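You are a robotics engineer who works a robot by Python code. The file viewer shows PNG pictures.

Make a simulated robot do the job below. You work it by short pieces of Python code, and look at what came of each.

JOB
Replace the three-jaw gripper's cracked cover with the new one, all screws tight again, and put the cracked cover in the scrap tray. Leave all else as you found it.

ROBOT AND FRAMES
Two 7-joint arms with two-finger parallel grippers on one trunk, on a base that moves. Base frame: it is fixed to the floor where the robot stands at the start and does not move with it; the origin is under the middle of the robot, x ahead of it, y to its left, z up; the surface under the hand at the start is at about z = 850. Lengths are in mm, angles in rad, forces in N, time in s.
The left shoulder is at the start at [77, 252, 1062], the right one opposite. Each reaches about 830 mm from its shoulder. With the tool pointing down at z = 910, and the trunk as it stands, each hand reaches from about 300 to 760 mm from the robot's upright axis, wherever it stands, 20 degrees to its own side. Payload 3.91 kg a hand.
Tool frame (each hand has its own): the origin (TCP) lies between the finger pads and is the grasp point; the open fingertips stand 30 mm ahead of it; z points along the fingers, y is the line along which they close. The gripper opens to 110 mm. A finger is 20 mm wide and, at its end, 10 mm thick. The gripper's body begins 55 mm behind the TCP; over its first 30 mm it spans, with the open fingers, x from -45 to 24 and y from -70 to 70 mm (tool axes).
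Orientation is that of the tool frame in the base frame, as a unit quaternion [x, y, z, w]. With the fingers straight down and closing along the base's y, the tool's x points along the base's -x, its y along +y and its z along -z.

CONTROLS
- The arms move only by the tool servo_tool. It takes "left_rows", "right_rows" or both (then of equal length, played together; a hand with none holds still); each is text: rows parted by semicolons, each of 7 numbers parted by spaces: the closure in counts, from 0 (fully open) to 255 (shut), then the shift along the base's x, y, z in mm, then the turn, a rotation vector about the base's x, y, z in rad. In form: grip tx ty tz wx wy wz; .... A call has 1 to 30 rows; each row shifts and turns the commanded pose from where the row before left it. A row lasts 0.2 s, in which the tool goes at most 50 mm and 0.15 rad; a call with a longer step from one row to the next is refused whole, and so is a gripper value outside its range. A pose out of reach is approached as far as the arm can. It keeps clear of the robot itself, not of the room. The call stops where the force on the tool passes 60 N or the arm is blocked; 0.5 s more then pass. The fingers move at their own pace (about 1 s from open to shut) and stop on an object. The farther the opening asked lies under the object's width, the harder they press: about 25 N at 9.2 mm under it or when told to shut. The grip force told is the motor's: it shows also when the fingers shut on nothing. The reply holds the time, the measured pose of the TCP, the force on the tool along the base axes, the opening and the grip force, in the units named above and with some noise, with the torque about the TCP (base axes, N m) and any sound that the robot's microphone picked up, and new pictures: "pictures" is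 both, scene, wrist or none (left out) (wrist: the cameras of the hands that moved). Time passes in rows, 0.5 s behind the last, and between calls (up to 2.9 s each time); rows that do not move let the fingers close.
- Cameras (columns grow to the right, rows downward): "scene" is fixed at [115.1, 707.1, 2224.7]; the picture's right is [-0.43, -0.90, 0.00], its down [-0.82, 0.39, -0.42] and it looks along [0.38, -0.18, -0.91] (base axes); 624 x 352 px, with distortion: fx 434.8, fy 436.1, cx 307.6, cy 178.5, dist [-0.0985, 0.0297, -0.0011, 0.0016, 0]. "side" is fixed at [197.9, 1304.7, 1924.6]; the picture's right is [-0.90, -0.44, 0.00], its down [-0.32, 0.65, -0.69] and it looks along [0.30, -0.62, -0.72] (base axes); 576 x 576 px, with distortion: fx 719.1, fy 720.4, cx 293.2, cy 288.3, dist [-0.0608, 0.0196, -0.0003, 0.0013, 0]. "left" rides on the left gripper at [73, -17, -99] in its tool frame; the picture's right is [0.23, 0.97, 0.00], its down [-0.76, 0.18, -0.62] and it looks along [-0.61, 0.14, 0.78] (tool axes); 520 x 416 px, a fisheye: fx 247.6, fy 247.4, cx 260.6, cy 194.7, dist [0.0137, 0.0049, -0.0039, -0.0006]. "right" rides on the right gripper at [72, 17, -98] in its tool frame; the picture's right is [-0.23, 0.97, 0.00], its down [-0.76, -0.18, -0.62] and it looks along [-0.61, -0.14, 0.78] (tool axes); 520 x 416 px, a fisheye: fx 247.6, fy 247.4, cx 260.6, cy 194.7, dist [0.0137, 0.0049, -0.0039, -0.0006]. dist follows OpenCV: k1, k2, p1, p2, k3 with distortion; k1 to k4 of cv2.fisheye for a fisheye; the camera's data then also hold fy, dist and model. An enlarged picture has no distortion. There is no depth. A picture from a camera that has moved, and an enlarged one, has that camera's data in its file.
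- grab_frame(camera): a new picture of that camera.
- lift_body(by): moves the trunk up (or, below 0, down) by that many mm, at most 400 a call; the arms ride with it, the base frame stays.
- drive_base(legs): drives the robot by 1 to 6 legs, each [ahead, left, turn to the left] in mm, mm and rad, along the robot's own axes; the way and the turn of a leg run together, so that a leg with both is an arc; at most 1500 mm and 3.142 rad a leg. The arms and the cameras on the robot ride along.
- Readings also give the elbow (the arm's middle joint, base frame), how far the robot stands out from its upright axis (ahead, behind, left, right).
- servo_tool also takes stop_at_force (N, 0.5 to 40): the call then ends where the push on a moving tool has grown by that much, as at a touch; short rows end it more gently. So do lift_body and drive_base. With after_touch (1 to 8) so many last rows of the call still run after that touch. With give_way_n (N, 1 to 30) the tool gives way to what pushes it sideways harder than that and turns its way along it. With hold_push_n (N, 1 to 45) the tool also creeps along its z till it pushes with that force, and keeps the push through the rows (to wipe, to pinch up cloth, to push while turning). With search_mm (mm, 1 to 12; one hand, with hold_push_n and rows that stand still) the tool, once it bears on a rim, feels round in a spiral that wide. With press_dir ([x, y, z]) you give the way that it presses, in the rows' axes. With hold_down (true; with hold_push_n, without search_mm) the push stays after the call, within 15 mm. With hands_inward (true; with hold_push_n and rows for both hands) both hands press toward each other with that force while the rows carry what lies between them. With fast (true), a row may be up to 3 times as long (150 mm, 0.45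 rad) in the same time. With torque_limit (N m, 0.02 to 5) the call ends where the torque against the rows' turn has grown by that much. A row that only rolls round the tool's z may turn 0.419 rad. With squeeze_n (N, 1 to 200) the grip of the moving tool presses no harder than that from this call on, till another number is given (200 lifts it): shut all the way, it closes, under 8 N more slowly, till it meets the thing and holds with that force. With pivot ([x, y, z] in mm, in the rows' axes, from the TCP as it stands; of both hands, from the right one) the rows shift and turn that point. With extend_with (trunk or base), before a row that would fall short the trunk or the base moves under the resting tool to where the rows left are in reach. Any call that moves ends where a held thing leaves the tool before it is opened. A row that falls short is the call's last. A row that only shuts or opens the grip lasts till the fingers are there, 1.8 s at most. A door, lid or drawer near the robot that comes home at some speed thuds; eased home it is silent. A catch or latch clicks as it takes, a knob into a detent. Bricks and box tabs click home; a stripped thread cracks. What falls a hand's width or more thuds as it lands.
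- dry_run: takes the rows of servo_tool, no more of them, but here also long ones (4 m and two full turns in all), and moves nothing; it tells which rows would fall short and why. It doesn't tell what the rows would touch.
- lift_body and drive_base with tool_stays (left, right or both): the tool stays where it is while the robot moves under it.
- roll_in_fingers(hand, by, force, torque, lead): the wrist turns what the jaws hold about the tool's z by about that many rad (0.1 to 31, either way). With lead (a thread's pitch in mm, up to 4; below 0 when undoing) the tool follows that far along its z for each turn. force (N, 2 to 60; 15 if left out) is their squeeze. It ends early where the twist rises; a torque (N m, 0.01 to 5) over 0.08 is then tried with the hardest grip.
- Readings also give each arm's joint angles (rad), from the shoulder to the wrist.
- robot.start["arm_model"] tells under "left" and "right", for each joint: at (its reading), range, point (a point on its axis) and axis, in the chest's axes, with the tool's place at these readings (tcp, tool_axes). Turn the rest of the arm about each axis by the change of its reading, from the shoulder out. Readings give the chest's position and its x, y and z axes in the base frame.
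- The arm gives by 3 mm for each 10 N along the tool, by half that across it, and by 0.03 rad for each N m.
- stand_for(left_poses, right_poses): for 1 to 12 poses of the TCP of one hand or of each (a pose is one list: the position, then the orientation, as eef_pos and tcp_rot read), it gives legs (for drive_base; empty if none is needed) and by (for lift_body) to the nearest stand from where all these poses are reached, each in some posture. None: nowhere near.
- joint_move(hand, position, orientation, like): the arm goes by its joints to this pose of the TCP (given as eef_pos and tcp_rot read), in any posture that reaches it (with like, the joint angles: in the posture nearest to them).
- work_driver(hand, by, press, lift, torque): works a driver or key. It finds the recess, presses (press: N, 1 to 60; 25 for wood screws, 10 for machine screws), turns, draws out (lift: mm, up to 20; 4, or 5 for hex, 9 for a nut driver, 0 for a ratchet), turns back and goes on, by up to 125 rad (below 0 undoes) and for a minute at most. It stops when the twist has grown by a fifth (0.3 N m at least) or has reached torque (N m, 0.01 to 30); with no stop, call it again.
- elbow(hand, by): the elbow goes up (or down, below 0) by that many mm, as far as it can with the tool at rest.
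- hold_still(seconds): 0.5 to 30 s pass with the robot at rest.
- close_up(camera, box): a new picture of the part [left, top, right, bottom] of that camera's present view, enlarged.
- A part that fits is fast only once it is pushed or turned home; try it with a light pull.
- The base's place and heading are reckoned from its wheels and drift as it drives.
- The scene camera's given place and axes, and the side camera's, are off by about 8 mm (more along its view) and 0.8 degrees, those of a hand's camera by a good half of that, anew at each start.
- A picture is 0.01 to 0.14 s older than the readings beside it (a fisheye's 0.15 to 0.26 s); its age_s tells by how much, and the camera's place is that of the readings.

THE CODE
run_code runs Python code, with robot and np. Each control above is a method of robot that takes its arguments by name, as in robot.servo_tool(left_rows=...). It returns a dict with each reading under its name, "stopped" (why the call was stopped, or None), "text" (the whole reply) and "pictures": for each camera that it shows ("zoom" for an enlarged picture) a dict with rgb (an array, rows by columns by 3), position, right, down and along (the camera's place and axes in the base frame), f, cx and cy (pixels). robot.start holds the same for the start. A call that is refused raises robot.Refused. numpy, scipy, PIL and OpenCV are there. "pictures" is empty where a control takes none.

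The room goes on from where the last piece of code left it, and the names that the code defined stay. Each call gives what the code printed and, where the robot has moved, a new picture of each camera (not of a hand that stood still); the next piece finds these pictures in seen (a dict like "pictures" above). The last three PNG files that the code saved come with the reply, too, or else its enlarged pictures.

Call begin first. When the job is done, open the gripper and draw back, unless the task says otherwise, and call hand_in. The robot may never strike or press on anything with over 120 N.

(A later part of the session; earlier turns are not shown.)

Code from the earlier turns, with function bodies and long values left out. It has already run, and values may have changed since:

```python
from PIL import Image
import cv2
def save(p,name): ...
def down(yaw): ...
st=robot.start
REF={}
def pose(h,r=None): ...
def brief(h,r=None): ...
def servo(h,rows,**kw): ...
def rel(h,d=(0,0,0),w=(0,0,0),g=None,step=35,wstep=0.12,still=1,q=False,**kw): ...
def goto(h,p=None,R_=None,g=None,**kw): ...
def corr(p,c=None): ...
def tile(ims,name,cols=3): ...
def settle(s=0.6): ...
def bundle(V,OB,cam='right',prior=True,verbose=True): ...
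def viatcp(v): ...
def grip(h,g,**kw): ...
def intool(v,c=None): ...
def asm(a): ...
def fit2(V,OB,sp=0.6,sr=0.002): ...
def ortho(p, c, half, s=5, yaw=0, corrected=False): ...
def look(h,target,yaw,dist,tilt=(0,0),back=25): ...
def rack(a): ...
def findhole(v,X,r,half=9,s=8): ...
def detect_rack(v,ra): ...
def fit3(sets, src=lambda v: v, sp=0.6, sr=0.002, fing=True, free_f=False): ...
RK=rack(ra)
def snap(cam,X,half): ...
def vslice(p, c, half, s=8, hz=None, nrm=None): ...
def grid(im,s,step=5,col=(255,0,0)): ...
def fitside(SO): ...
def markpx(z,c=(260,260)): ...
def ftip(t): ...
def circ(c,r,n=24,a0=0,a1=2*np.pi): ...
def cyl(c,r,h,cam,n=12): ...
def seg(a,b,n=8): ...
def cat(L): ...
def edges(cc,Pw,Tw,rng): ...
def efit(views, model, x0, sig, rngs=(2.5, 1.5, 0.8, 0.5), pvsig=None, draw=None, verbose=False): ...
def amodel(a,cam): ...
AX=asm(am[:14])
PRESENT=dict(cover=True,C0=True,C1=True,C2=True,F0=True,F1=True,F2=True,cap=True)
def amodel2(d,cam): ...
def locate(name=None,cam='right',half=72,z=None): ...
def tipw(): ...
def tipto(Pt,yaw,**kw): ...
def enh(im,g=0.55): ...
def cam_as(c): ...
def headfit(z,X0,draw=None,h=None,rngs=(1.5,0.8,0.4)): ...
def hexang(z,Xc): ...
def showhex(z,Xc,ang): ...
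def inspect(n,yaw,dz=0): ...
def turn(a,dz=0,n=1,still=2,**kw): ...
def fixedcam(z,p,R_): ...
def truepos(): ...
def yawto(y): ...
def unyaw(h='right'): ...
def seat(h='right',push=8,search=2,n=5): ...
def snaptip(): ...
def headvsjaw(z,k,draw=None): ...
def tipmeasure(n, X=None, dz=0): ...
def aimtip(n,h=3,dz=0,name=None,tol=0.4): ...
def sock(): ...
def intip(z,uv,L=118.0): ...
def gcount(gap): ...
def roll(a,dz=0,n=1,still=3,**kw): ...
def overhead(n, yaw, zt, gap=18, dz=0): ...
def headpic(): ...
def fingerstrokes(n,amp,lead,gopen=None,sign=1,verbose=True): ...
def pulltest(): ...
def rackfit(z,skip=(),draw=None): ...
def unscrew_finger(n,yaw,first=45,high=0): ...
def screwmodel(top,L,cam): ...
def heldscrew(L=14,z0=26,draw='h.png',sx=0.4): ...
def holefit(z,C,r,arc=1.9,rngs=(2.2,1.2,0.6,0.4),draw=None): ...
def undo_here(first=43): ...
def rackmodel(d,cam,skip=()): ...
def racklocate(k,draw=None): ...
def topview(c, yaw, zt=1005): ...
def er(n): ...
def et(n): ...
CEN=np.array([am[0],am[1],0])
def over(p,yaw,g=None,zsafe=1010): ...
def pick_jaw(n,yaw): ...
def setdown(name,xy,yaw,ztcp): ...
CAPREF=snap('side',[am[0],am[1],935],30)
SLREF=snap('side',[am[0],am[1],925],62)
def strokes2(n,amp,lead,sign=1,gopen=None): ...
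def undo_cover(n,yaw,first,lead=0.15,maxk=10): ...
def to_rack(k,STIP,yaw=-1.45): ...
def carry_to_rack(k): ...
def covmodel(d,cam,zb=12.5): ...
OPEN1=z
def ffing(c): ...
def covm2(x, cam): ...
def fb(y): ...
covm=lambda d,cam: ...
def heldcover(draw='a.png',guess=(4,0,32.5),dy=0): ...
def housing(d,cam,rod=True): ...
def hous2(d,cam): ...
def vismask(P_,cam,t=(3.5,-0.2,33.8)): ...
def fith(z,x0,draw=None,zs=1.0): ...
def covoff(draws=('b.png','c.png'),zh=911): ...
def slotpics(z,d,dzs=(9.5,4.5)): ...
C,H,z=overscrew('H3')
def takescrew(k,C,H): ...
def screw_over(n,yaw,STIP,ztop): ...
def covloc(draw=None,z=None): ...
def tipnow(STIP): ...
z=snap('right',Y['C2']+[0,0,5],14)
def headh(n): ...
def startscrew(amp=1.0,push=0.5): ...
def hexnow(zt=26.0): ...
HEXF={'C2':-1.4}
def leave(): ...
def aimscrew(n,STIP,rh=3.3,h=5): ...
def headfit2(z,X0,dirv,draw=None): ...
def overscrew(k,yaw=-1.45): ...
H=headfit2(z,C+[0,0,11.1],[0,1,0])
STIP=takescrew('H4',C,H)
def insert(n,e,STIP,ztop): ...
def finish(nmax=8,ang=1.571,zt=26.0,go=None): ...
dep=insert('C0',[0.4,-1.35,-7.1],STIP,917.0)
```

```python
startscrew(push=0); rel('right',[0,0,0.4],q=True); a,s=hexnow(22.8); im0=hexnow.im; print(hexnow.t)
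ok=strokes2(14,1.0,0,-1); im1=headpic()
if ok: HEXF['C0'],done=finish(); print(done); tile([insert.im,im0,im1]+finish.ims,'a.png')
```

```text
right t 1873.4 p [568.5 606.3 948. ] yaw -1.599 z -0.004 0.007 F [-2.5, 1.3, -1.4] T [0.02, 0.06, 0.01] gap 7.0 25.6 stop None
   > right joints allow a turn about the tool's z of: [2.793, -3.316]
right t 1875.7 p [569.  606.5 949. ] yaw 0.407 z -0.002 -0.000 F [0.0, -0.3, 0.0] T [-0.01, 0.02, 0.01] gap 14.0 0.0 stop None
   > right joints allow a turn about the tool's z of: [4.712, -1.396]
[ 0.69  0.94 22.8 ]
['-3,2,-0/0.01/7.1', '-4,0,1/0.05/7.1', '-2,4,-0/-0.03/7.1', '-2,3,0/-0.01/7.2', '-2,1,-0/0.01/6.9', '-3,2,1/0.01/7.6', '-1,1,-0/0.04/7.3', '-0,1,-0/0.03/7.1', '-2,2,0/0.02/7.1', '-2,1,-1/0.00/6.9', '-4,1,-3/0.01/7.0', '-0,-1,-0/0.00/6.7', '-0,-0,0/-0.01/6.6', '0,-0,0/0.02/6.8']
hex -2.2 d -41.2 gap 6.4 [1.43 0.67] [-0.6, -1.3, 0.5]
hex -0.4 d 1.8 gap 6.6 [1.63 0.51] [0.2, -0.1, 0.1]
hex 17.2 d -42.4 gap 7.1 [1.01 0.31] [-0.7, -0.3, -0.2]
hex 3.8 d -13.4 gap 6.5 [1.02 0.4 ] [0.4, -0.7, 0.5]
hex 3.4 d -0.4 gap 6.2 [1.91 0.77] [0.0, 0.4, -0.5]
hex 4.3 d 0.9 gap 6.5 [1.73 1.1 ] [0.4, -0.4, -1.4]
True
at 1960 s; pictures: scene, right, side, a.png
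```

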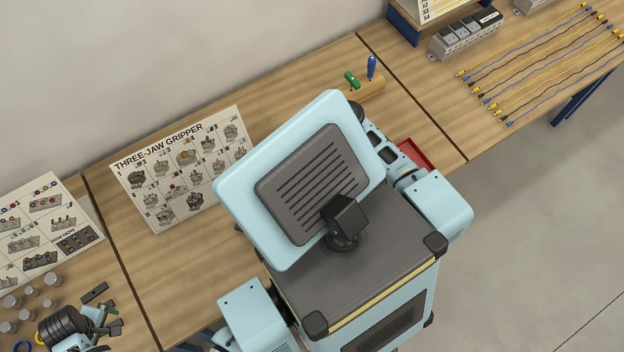

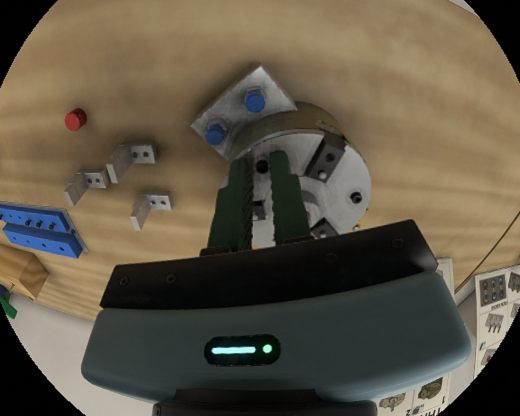

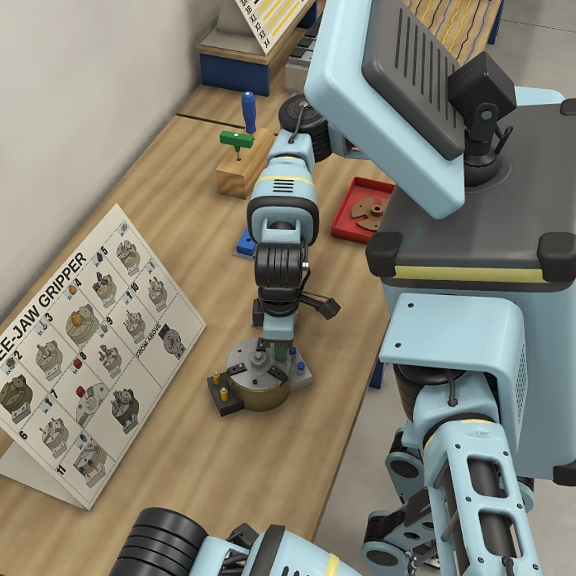

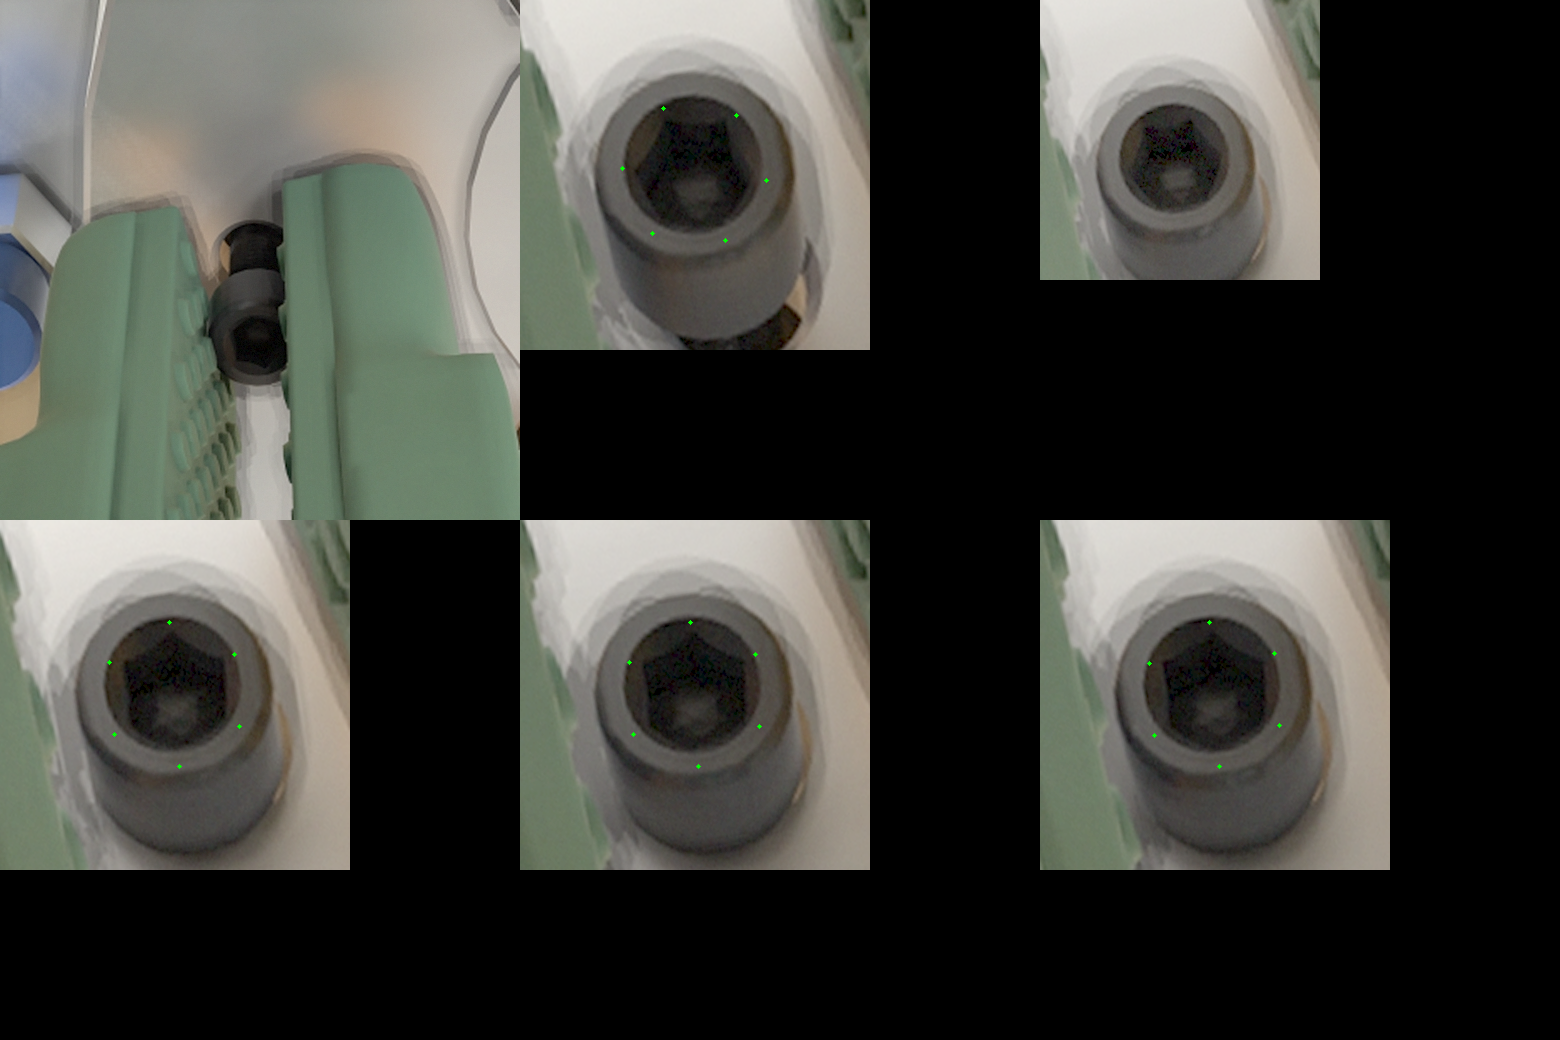

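```python
def reheight(back=0.7):
    z0=pose('right')[0][2]; r=rel('right',[0,0,-6],step=0.4,stop_at_force=2.5,still=0,q=True); settle(0.5); 
    # find the touch by small steps
    for i in range(8):
        rel('right',[0,0,-0.3],still=3,q=True); fz=st['right_wrist_force'][2]
        if fz>2.2: break
    print('touch at',pose('right')[0][2],'from',z0,'Fz',fz,i)
    rel('right',[0,0,0.3*fz+back],still=3,q=True); print('F',st['right_wrist_force'])
def recentre(zt):
    a,s=hexnow(zt); R_=pose('right')[1]; e=R_.apply([hexnow.t[0],hexnow.t[1],0]); print('centre',hexnow.t); rel('right',[e[0],e[1],0],q=True,still=2)
reheight(); recentre(25.8)
HEXF['C0'],done=finish(zt=25.8); print(done); tile(finish.ims,'a.png')
```

```text
right t 1962.1 p [569.5 605.  948. ] yaw 0.403 z -0.002 -0.002 F [0.4, -0.8, -0.8] T [-0.03, 0.02, 0.02] gap 13.5 0.0 stop stopped in row 8 (right hand): the force on the tool changed by as much as was asked; the commanded pose now lies on the row's line, as far along as the tool got
   > right joints allow a turn about the tool's z of: [4.712, -1.396]
   > stopped in row 8 (right hand): the force on the tool changed by as much as was asked; the commanded pose now lies on the row's line, as far along as the tool got
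touch at 948.0 from 949.7 Fz 2.3 2
F [0.4, -0.2, -0.9]
centre [ 1.33  0.68 25.8 ]
hex 4.7 d 1.3 gap 7.0 [-0.72 -0.19] [1.4, 1.6, 0.9]
hex 3.9 d -0.7 gap 7.3 [-0.87 -0.36] [2.6, 2.0, 0.1]
True
at 1975 s; pictures: scene, side, a.png
```

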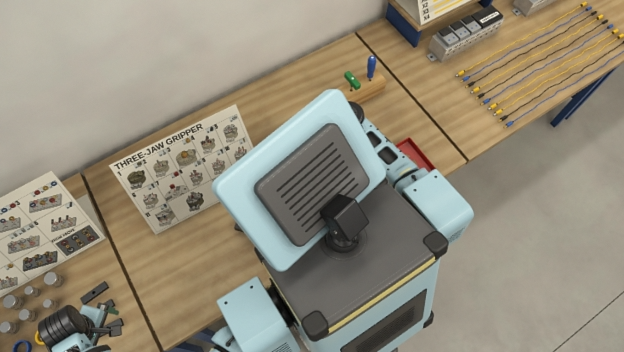

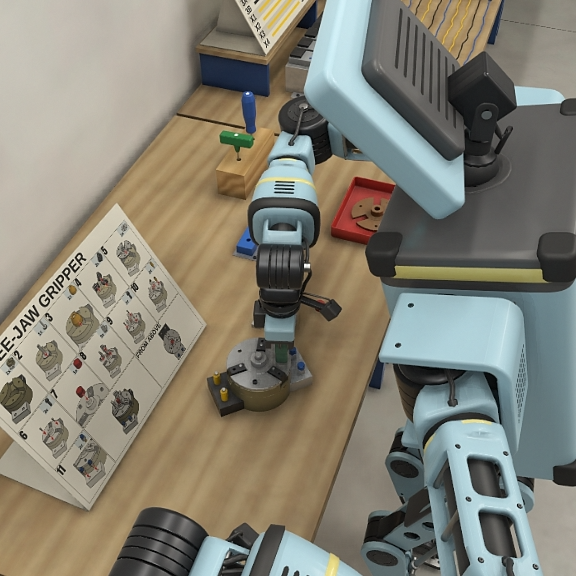

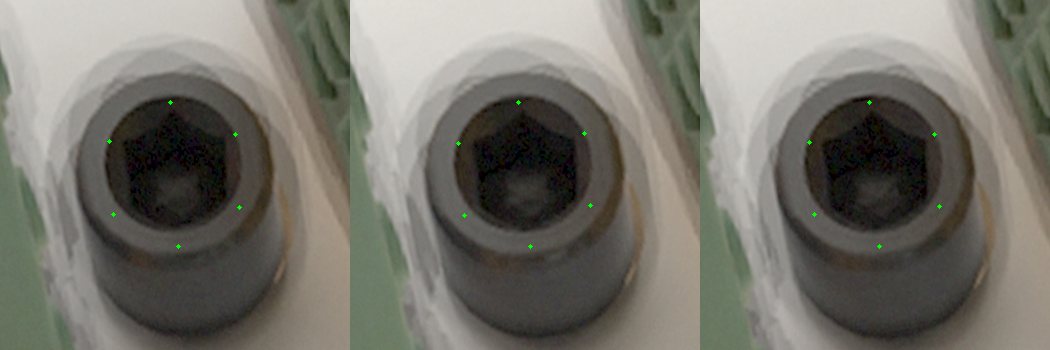

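```python
leave(); PRESENT['C0']=True
ims=[]
topview(AX['C1'],-1.3,1000); z=snap('right',np.r_[AX['C1'][:2],917],14); Y=covloc('b.png'); ims.append(grid(enh(ortho(z,Y['C1'],8,30),0.7),30,1)); print(corr(z)['position']-Y['C1'])
topview(AX['C0'],-1.3,1000); z=snap('right',np.r_[AX['C0'][:2],917],14); Y=covloc(); ims.append(grid(enh(ortho(z,Y['C0'],8,30),0.7),30,1)); print(corr(z)['position']-Y['C0'])
over([680,400,1030],-1.3)
for n in('C0','C2','C1'): ims.append(enh(snap('side',np.r_[AX[n][:2],919],20)['rgb'],0.8))
ims.append(snap('side',[*CEN[:2],915],75)['rgb'])
tile(ims,'a.png')
```

```text
cov [596.64 638.09 916.63   0.87] 0.8673 [(100, 178, 0.1)]
[ -2.31  19.68 188.35]
cov [596.01 638.49 916.01   0.87] 0.8652 [(97, 178, 0.11)]
[ -1.33  23.45 188.87]
at 1985 s; pictures: scene, right, side, b.png, a.png
```

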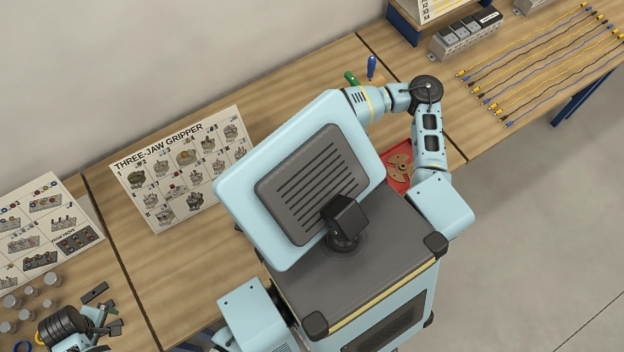

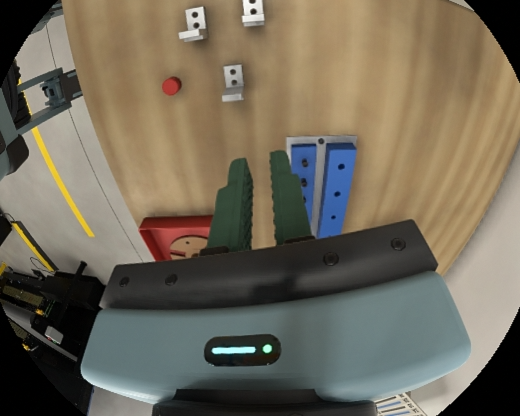

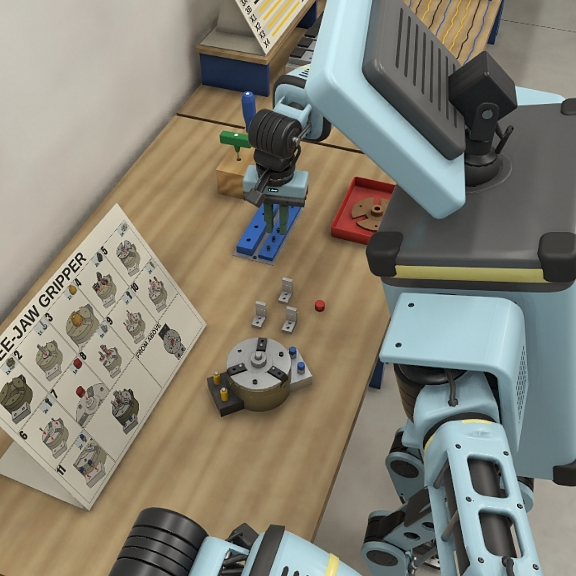

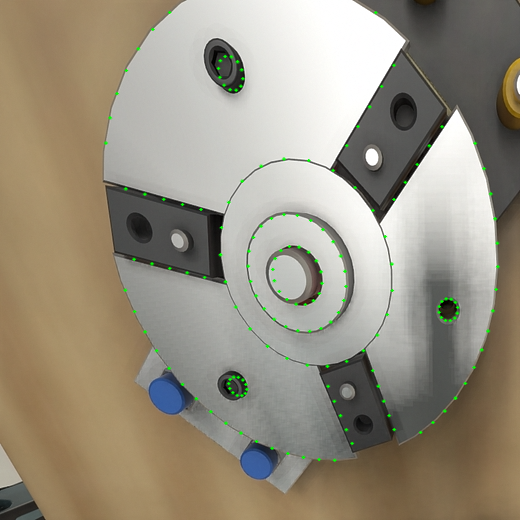

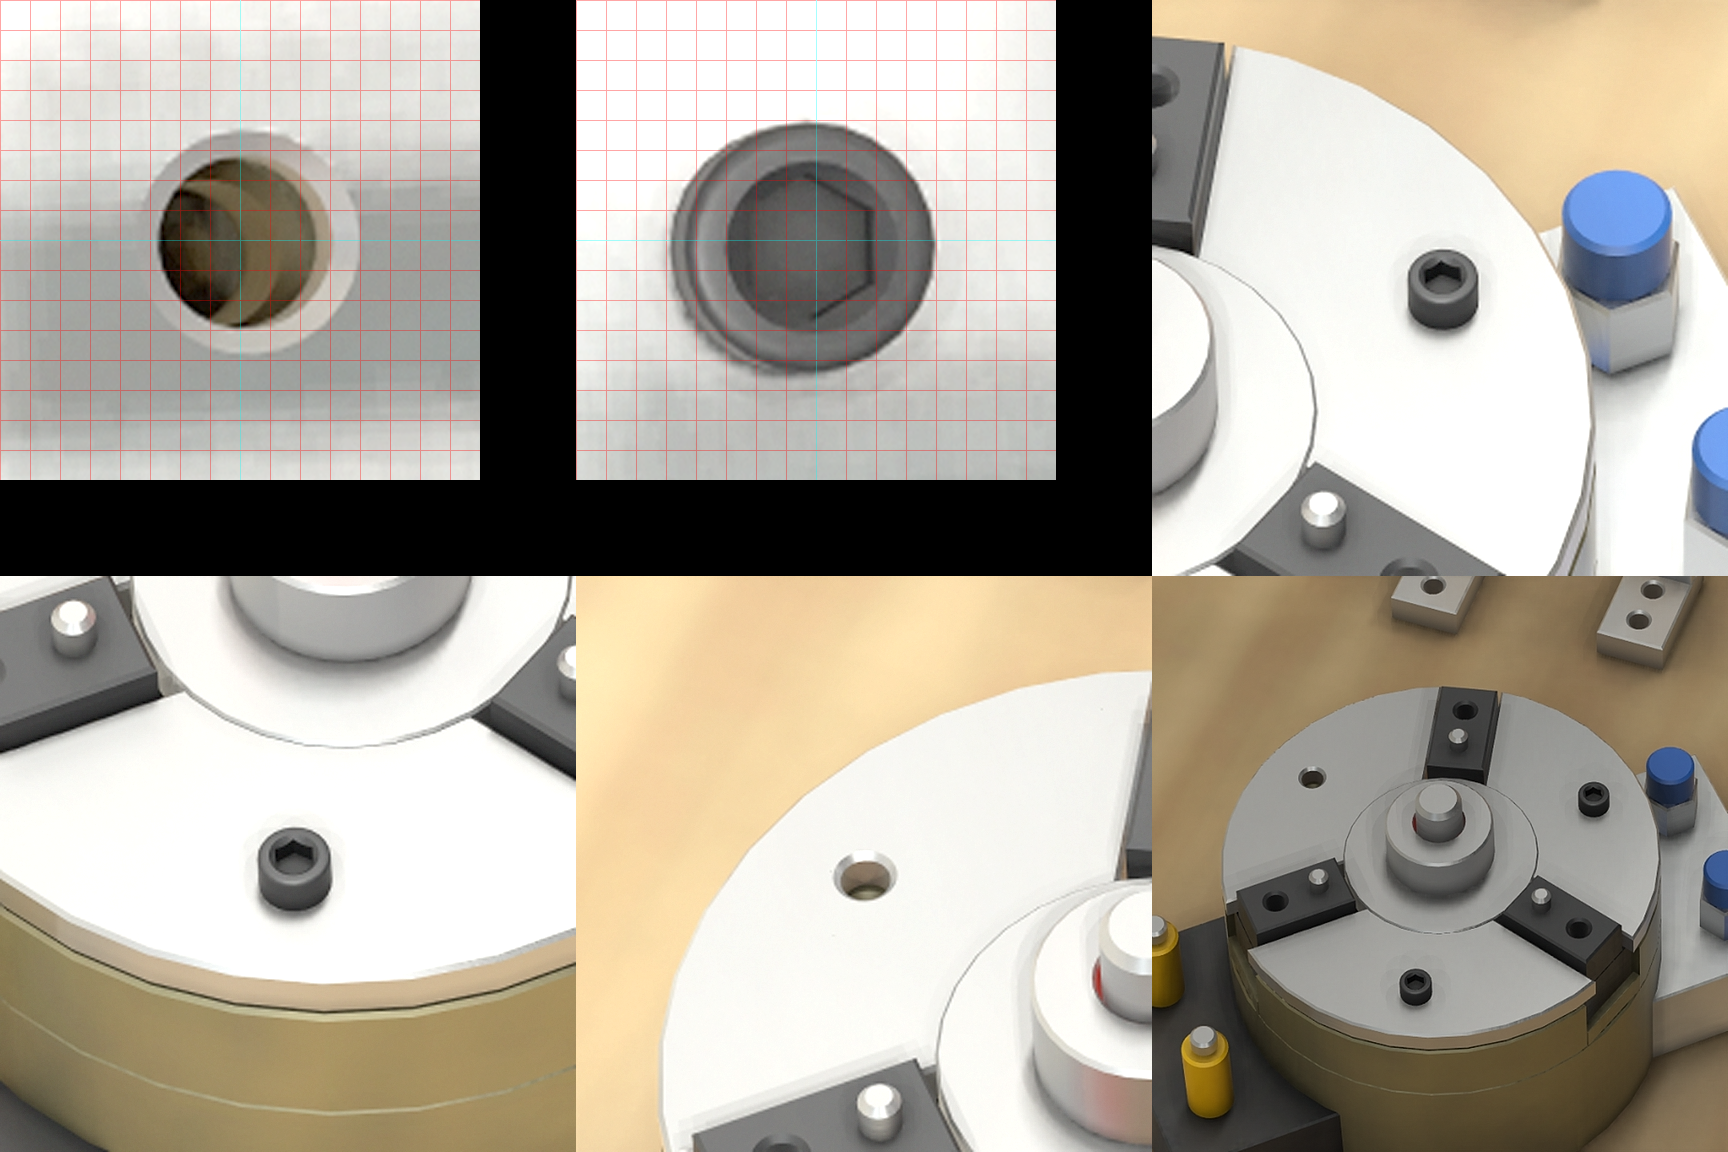

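```python
print(type(CAPREF), type(REF), type(OPEN1), type(SLREF))
def info(v): return (v['cam'],v['f'],v['cx'],v['cy'],np.asarray(v['rgb']).shape)
for nm in ('CAPREF','OPEN1','OPEN2','SLREF'):
    v=globals()[nm]
    try: print(nm,info(v))
    except Exception as ex: print(nm,type(v),ex)
try: print({k:(info(v) if isinstance(v,dict) else type(v)) for k,v in REF.items()})
except Exception as ex: print(ex)
NOW=snap('side',[*CEN[:2],915],66)
tile([ortho(CAPREF,[*CEN[:2],917],66,6),ortho(NOW,[*CEN[:2],917],66,6)],'a.png')
```

```text
<class 'dict'> <class 'dict'> <class 'dict'> <class 'dict'>
CAPREF ('side', 11039.8, 828.7, -750.8, (576, 576, 3))
OPEN1 ('right', 504.9, 261.6, 576.0, (520, 520, 3))
OPEN2 ('right', 550.3, 258.6, 609.8, (520, 520, 3))
SLREF ('side', 5817.3, 569.2, -288.1, (576, 576, 3))
{'side_asm': ('side', 3752.2, 461.9, -165.0, (576, 576, 3)), 'scene_asm': ('scene', 2747.7, 599.4, -104.3, (350, 624, 3)), 'side_tool': ('side', 3426.2, 505.0, 972.4, (576, 576, 3)), 'scene_tool': ('scene', 2296.9, 5.2, 685.3, (350, 624, 3)), 'side_rack': ('side', 4305.0, 439.1, 660.8, (576, 576, 3)), 'scene_rack': ('scene', 2617.2, 116.0, 413.0, (350, 624, 3)), 'side_new': ('side', 4203.0, 880.5, -1124.3, (576, 576, 3)), 'scene_new': ('scene', 2594.1, 1058.6, -416.2, (350, 624, 3)), 'side_tray': ('side', 4126.2, -182.3, 708.9, (576, 576, 3))}
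at 1985 s; pictures: a.png
```

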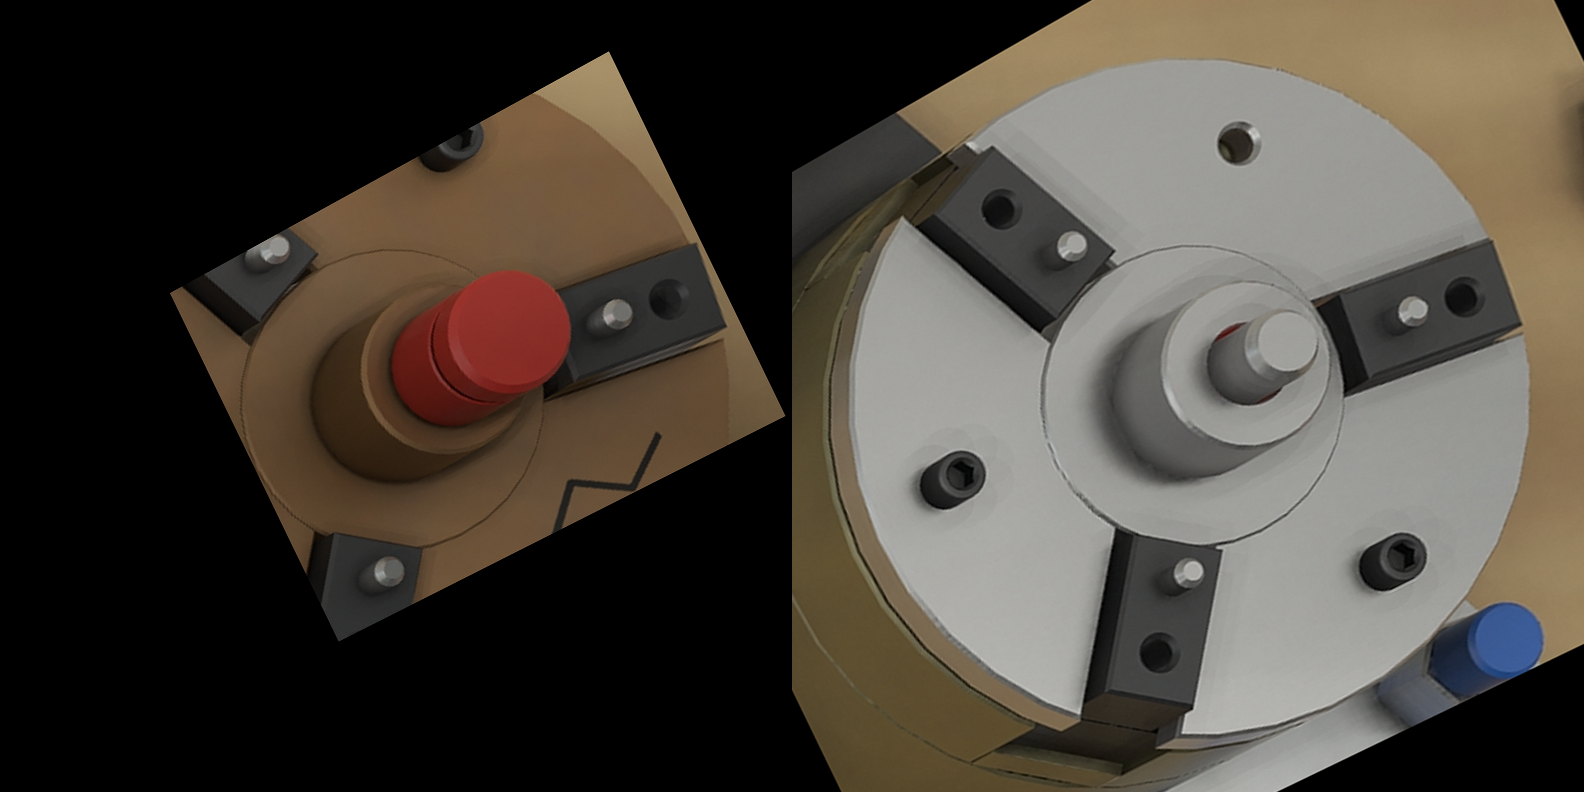

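```python
R0_=REF['side_asm']
def reproj(v,ref):
    H_,W_=np.asarray(ref['rgb']).shape[:2]; U,V=np.meshgrid(np.arange(W_),np.arange(H_))
    x=(U-ref['cx'])/ref['f']*v['f']+v['cx']; y=(V-ref['cy'])/ref['f']*v['f']+v['cy']
    return cv2.remap(np.asarray(v['rgb']),x.astype(np.float32),y.astype(np.float32),cv2.INTER_CUBIC)
NOW2=snap('side',[*CEN[:2],905],85)
big=dict(NOW2); big['f']*=2; big['cx']=big['cx']*2+0.5; big['cy']=big['cy']*2+0.5; big['rgb']=np.zeros((1152,1152,3),np.uint8)
A=reproj(R0_,big); B=reproj(NOW2,big)
def ed(im): 
    g=cv2.GaussianBlur(np.log(im.astype(np.float32)+20),(0,0),1.5); m=np.hypot(cv2.Sobel(g,-1,1,0),cv2.Sobel(g,-1,0,1)).max(2); return np.clip(m*400,0,255).astype(np.uint8)
ea,eb=ed(A),ed(B); save(np.stack([ea,eb,eb],2),'a.png'); tile([A,B],'b.png')
```

```text
at 1985 s; pictures: a.png
```

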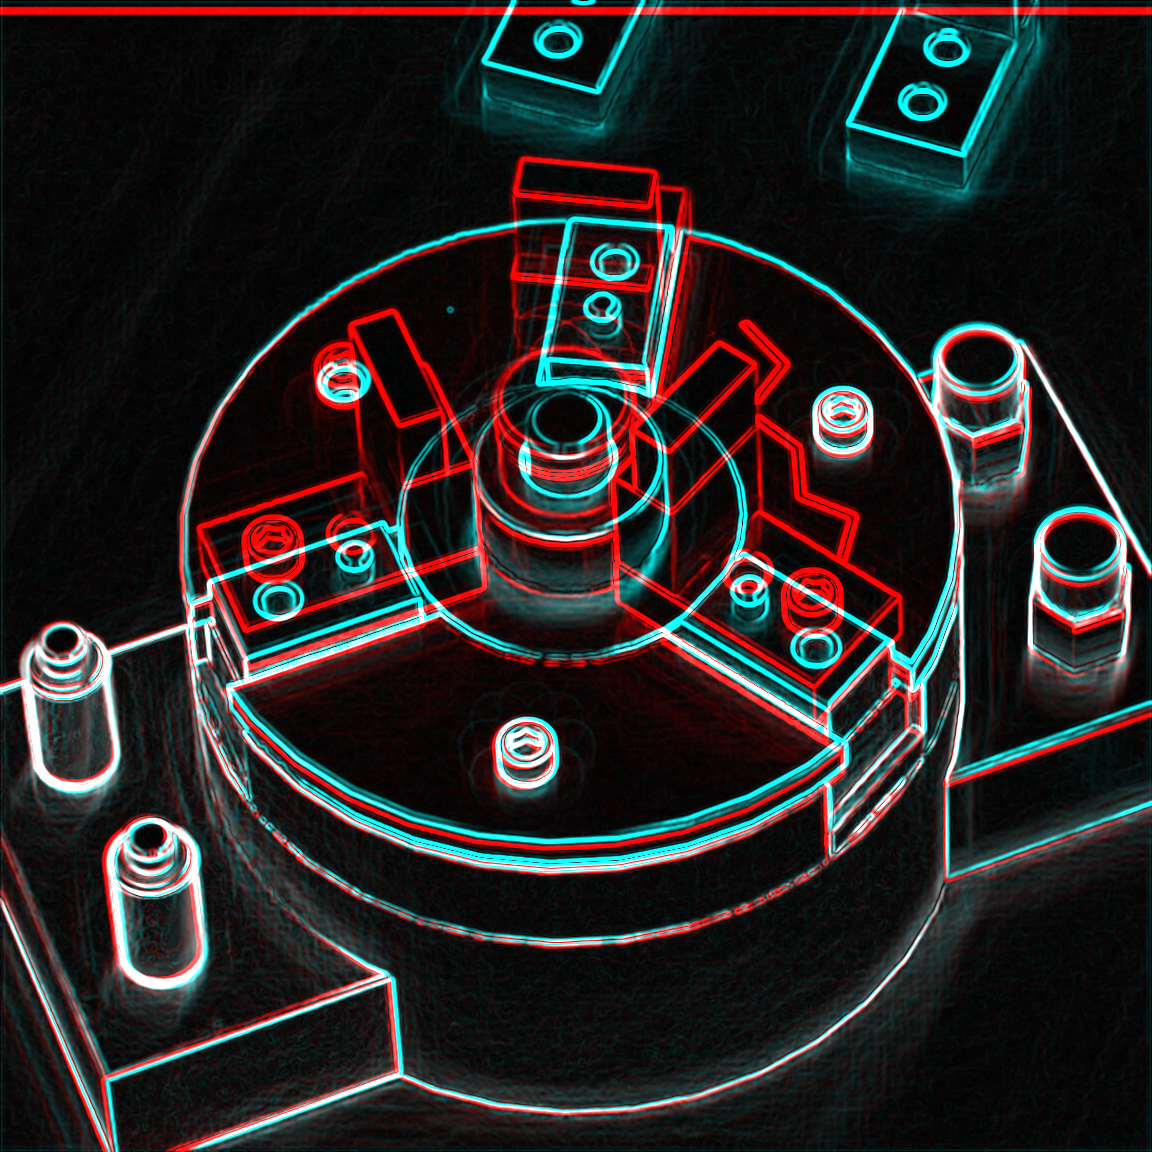

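```python
def covoffset(yaws=(-1.3,-4.0,0.5),draw='a.png'):
    out=[]; ims=[]
    for yaw in yaws:
        R_=down(yaw); p=np.r_[CEN[:2],0]-R_.apply([30,8,0]); over([p[0],p[1],1005],yaw,g=gcount(80),zsafe=1005); settle(0.5)
        z=snap('right',[*CEN[:2],922],62); d=efit([z],covm,[*CEN[:2],917,0.86],[3,3,1.2,0.01],rngs=(3,2,1,0.5)); i1=efit.info
        def m(x,cam):
            c=np.array([x[0],x[1],d[2]]); L=[circ(c+[0,0,23.2],4.86,24)]
            for k in range(3):
                b=x[2]+k*2*np.pi/3; e1=np.array([np.cos(b),np.sin(b),0]); e2=np.array([-np.sin(b),np.cos(b),0])
                L+=[circ(c+x[3+k]*e1+[0,0,5.6],3.27,16),circ(c+(x[3+k]-12)*e1+[0,0,10.7],1.7,12)]
            return cat(L)
        x=efit([z],m,[d[0],d[1],d[3],45,45,45],[2,2,0.02,0.7,0.7,0.7],rngs=(1.5,0.8,0.4),draw='b.png')
        print('yaw',yaw,'cover',d,'%.4f'%d[3],i1,'cover-housing',d[:2]-x[:2],'%.4f'%(d[3]-x[2]),x[3:],efit.info); out.append(np.r_[d[:2]-x[:2],d[3]-x[2]]); ims.append(np.asarray(Image.open('b.png')))
    tile(ims,draw); return np.mean(out,0)
co=covoffset(); print(co*[1,1,1000])
```

```text
yaw -1.3 cover [598.   636.77 915.68   0.87] 0.8720 [(104, 178, 0.15)] cover-housing [ 0.33 -0.46] 0.0079 [45.67 45.   44.85] [(72, 108, 0.14)]
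yaw -4.0 cover [597.16 636.34 916.12   0.86] 0.8610 [(111, 178, 0.11)] cover-housing [ 0.53 -0.6 ] -0.0011 [45.49 44.73 46.05] [(82, 108, 0.1)]
yaw 0.5 cover [597.52 636.5  915.8    0.86] 0.8550 [(104, 178, 0.15)] cover-housing [ 0.17 -0.37] -0.0111 [45.29 45.31 45.09] [(87, 108, 0.1)]
[ 0.35 -0.47 -1.43]
at 2001 s; pictures: scene, right, side, b.png, a.png
```

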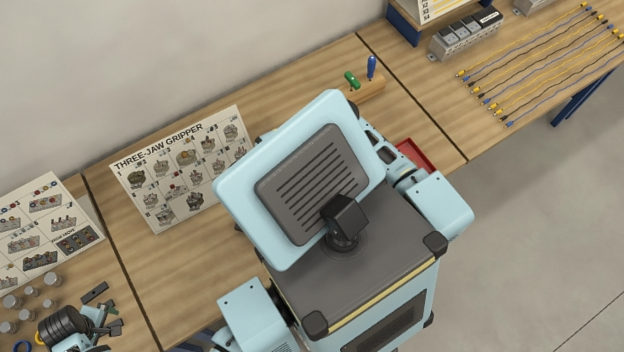

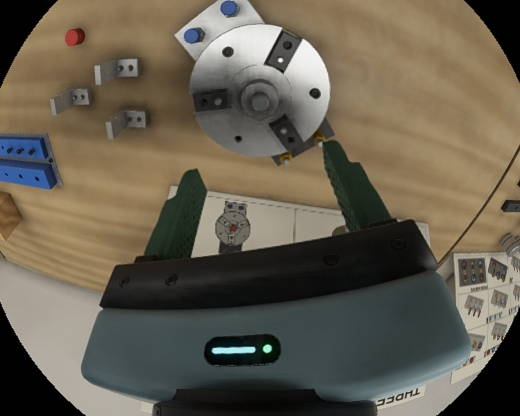

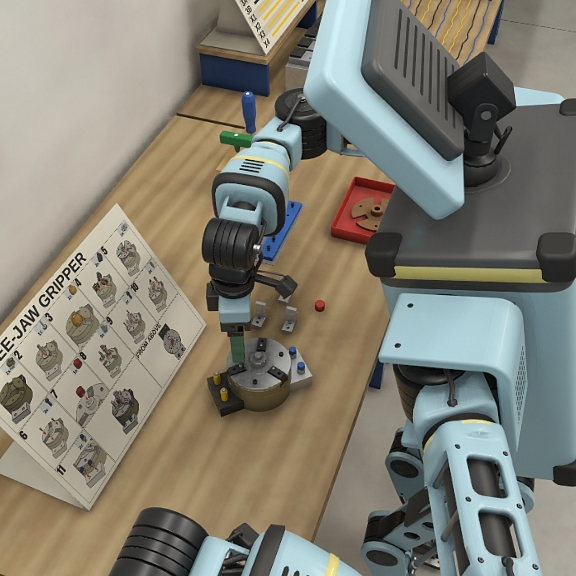

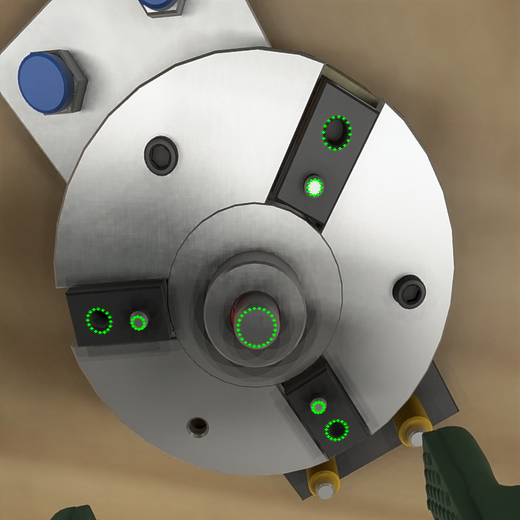

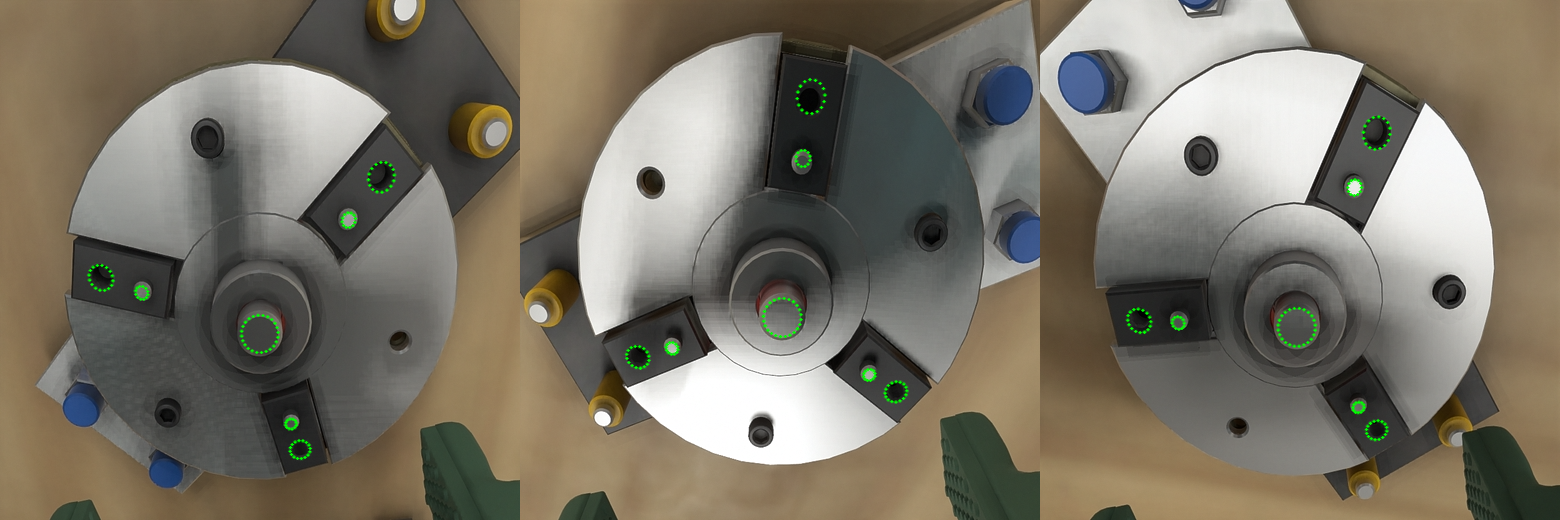

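```python
C,H,z=overscrew('H5'); assert np.linalg.norm((H-C)[:2])<1.8
STIP=takescrew('H5',C,H); print(STIP)
X=screw_over('C1',-2.3,STIP,917.0); e=aimscrew('C1',STIP,rh=3.5); brief('right')
```

```text
rack [ 1.09 -0.99  0.14  0.  ] [(79, 120, 0.05)]
head-hole [-0.58 -0.01 11.1 ] [(31, 32, 0.05)] tcp [ 0.32 -1.09 46.9 ]
right t 2011.7 p [756.  176.  895.5] yaw -1.449 z -0.002 -0.006 F [0.3, 0.5, 1.2] T [0.03, 0.03, -0.01] gap 7.0 25.0 stop None
held screw [ 0.05 -0.6  25.12 15.14] [(37, 40, 0.04)]
[ 0.05 -0.6  45.26]
locate [ 0.76 -1.12  0.45] dth 0.0155 [(56, 160, 0.09)]
cov [596.69 637.4  917.01   0.86] 0.8594 [(86, 178, 0.08)]
cov [597.79 638.33 915.35   0.86] 0.8597 [(85, 178, 0.1)]
hole [-0.6  -0.47  0.  ] [(15, 24, 0.1)] e [-1.41  0.26 -7.6 ]
right t 2023.1 p [641.4 629.5 968.2] yaw -2.301 z -0.003 -0.008 F [0.2, 0.0, -0.4] T [0.04, -0.01, -0.01] gap 7.0 24.7 stop None
at 2023 s; pictures: scene, right, side, a.png, b.png, c.png
```

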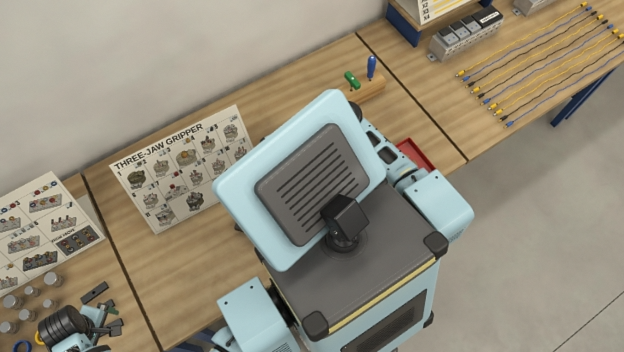

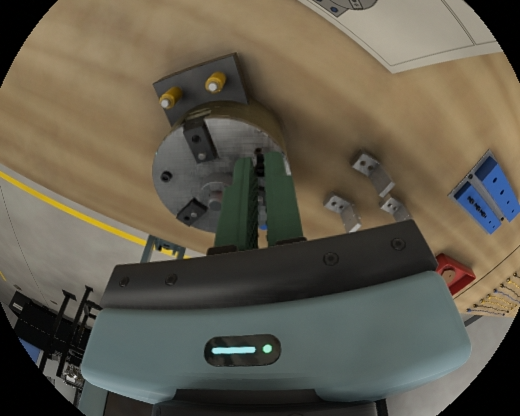

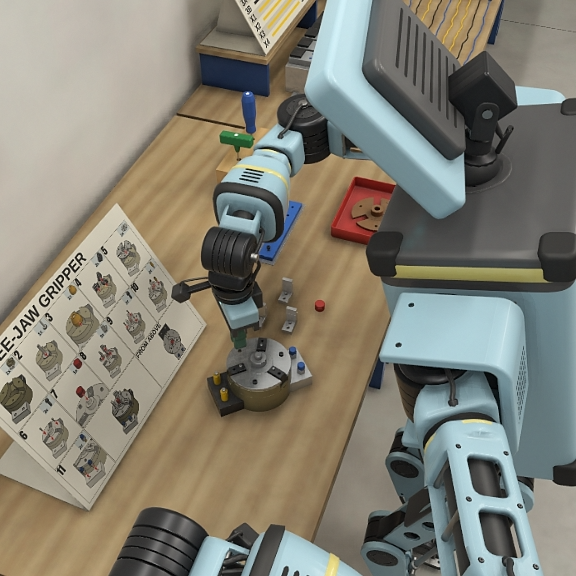

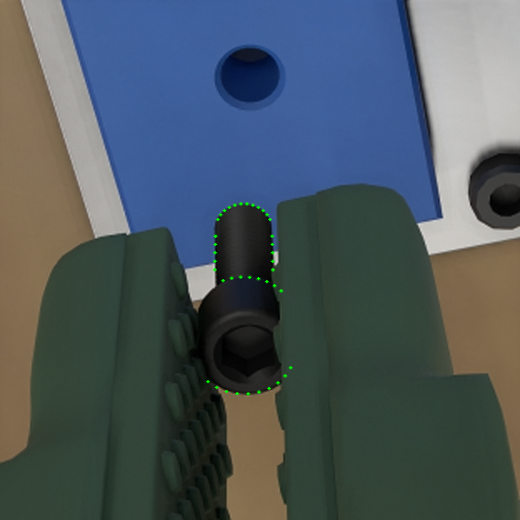

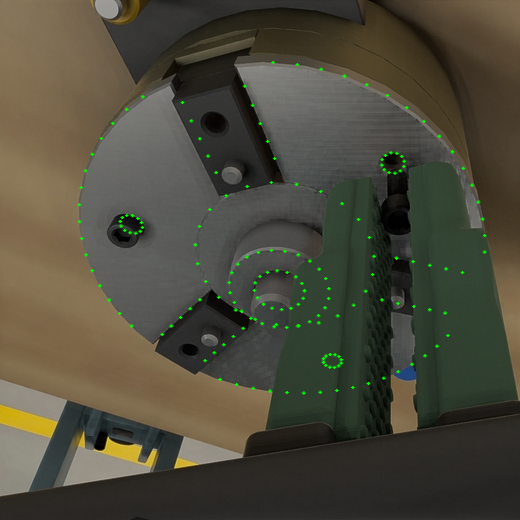

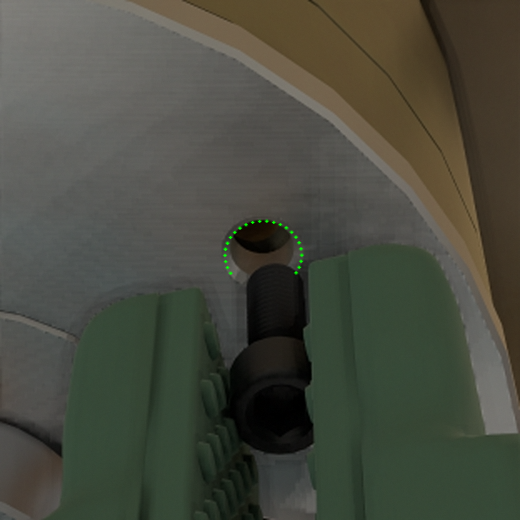

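```python
def feed(total,step=0.8,fmax=4.0,kk=0.12):
    went=0; log=[]
    while went<total:
        F=np.array(st['right_wrist_force']); lat=F[:2]*kk if np.hypot(*F[:2])>1.2 else np.zeros(2)
        rel('right',[lat[0],lat[1],-step],still=2,q=True); went+=step; F=st['right_wrist_force']; log.append('%.1f:%.0f,%.0f,%.1f'%(went,*F))
        if F[2]>fmax: break
    print(log); return went
rel('right',[-1.0,0.9,-4],q=True,still=2,step=2); w=feed(18); brief('right'); print('depth',w+4-7.6)
save(enh(snap('right',np.r_[AX['C1'][:2],922],14)['rgb'],0.7),'a.png')
```

```text
['0.8:-0,-0,-0.4', '1.6:-0,0,-0.8', '2.4:0,-0,0.1', '3.2:-0,1,-0.2', '4.0:1,1,-0.2', '4.8:0,0,0.5', '5.6:-2,-2,1.0', '6.4:-1,-1,0.4', '7.2:-1,-0,-0.5', '8.0:-0,-0,0.1', '8.8:-1,0,-0.3', '9.6:-2,-0,-0.5', '10.4:-1,0,0.7', '11.2:0,0,-0.5', '12.0:0,-0,-0.2', '12.8:-0,-0,-0.7', '13.6:-0,0,-0.3', '14.4:-0,-0,-0.5', '15.2:-2,1,-0.8', '16.0:-2,1,2.3', '16.8:-1,-0,2.9', '17.6:0,0,5.1']
right t 2039.6 p [638.7 631.2 948.4] yaw -2.303 z -0.003 -0.008 F [0.4, 0.3, 5.1] T [-0.01, 0.02, 0.0] gap 7.2 24.9 stop None
   > right joints allow a turn about the tool's z of: [2.094, -3.84]
depth 14.000000000000005
at 2040 s; pictures: scene, right, side, a.png
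```

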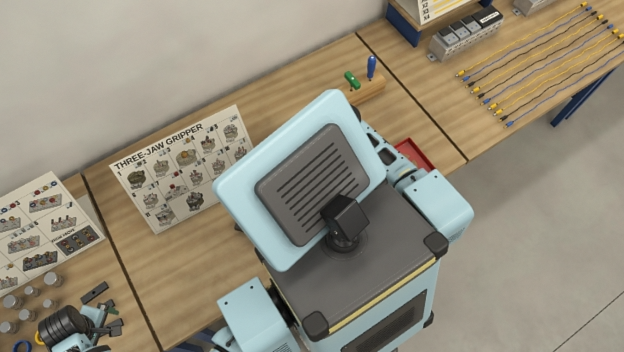

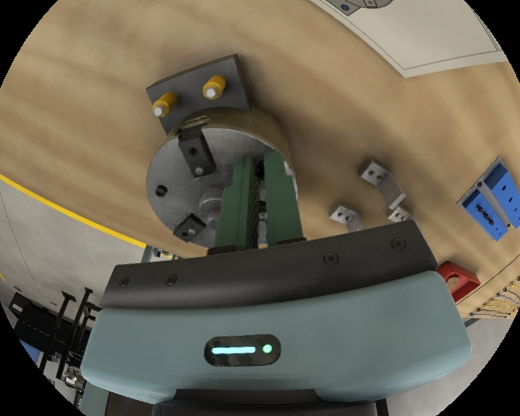

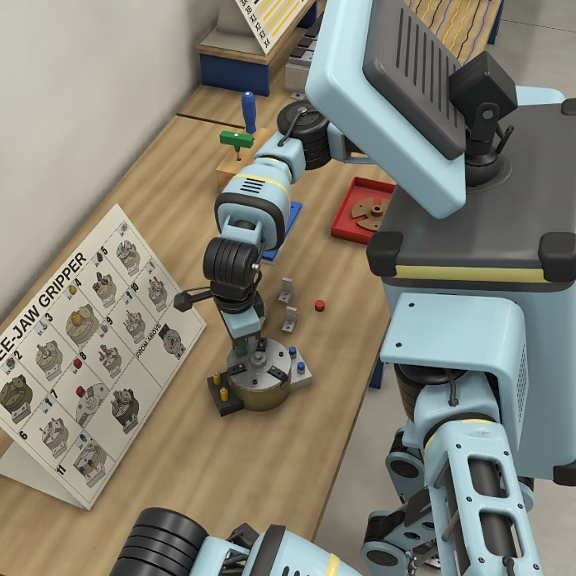

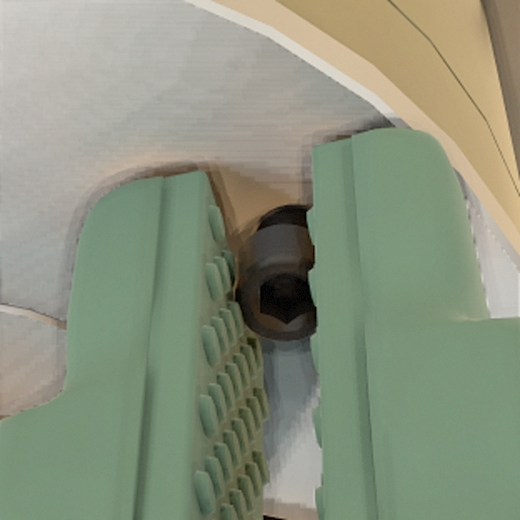

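```python
rel('right',[0,0,1.0],q=True); startscrew(push=0); reheight(0.9); recentre(22.3); im0=hexnow.im
ok=strokes2(14,1.0,0,-1); im1=headpic()
if ok: HEXF['C1'],done=finish(); print(done); tile([im0,im1]+finish.ims,'a.png')
```

```text
right t 2041.6 p [638.5 631.5 948.3] yaw 2.983 z -0.004 0.000 F [0.4, 1.1, 3.2] T [-0.01, 0.05, -0.04] gap 7.1 25.6 stop None
   > right joints allow a turn about the tool's z of: [1.222, -4.887]
right t 2044.0 p [637.9 629.6 948.9] yaw -1.297 z 0.006 -0.002 F [-0.3, 0.4, 0.2] T [0.0, -0.04, 0.0] gap 14.1 0.1 stop None
   > right joints allow a turn about the tool's z of: [3.142, -2.793]
right t 2045.0 p [637.8 629.5 948.9] yaw -1.297 z 0.002 -0.004 F [-0.4, 0.0, -0.3] T [-0.01, -0.01, 0.01] gap 14.1 0.0 stop stopped in row 2 (right hand): the force on the tool changed by as much as was asked; the commanded pose now lies on the row's line, as far along as the tool got
   > right joints allow a turn about the tool's z of: [3.142, -2.793]
   > stopped in row 2 (right hand): the force on the tool changed by as much as was asked; the commanded pose now lies on the row's line, as far along as the tool got
touch at 948.9 from 948.9 Fz 3.3 1
F [1.2, 0.3, -0.7]
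centre [ 1.63  0.59 22.3 ]
['1,-3,-0/0.02/6.8', '1,-3,0/0.00/6.7', '2,-2,1/0.01/6.9', '2,-4,-1/0.03/7.3', '2,-4,1/0.00/6.8', '1,-4,0/0.06/7.4', '2,-4,1/0.01/7.5', '2,-2,0/0.03/6.9', '2,-2,0/0.02/7.1', '3,-3,0/0.03/7.3', '2,-2,0/0.04/7.4', '4,-2,0/0.02/7.1', '2,-3,1/-0.03/6.7', '3,-4,0/0.01/6.9']
hex 15.6 d -34.0 gap 6.7 [-0.15  0.46] [0.3, -3.3, -0.6]
hex 17.8 d 2.2 gap 6.5 [0.32 0.19] [2.2, -0.8, 0.6]
hex -29.7 d -47.5 gap 6.7 [ 0.49 -0.04] [2.3, -1.5, -0.5]
hex 22.5 d -7.8 gap 6.4 [-0.28  0.47] [1.1, -1.6, 0.7]
hex 16.2 d -6.3 gap 6.1 [-0.32  0.68] [0.6, -1.9, 0.1]
hex 10.8 d -5.3 gap 6.5 [-0.13  0.53] [2.5, -1.9, 0.0]
hex 5.7 d -5.1 gap 6.4 [0.11 0.22] [1.2, -3.5, 0.6]
hex 3.9 d -1.8 gap 6.6 [-0.34  0.24] [0.6, -4.3, -0.4]
False
at 2144 s; pictures: scene, right, side, a.png
```

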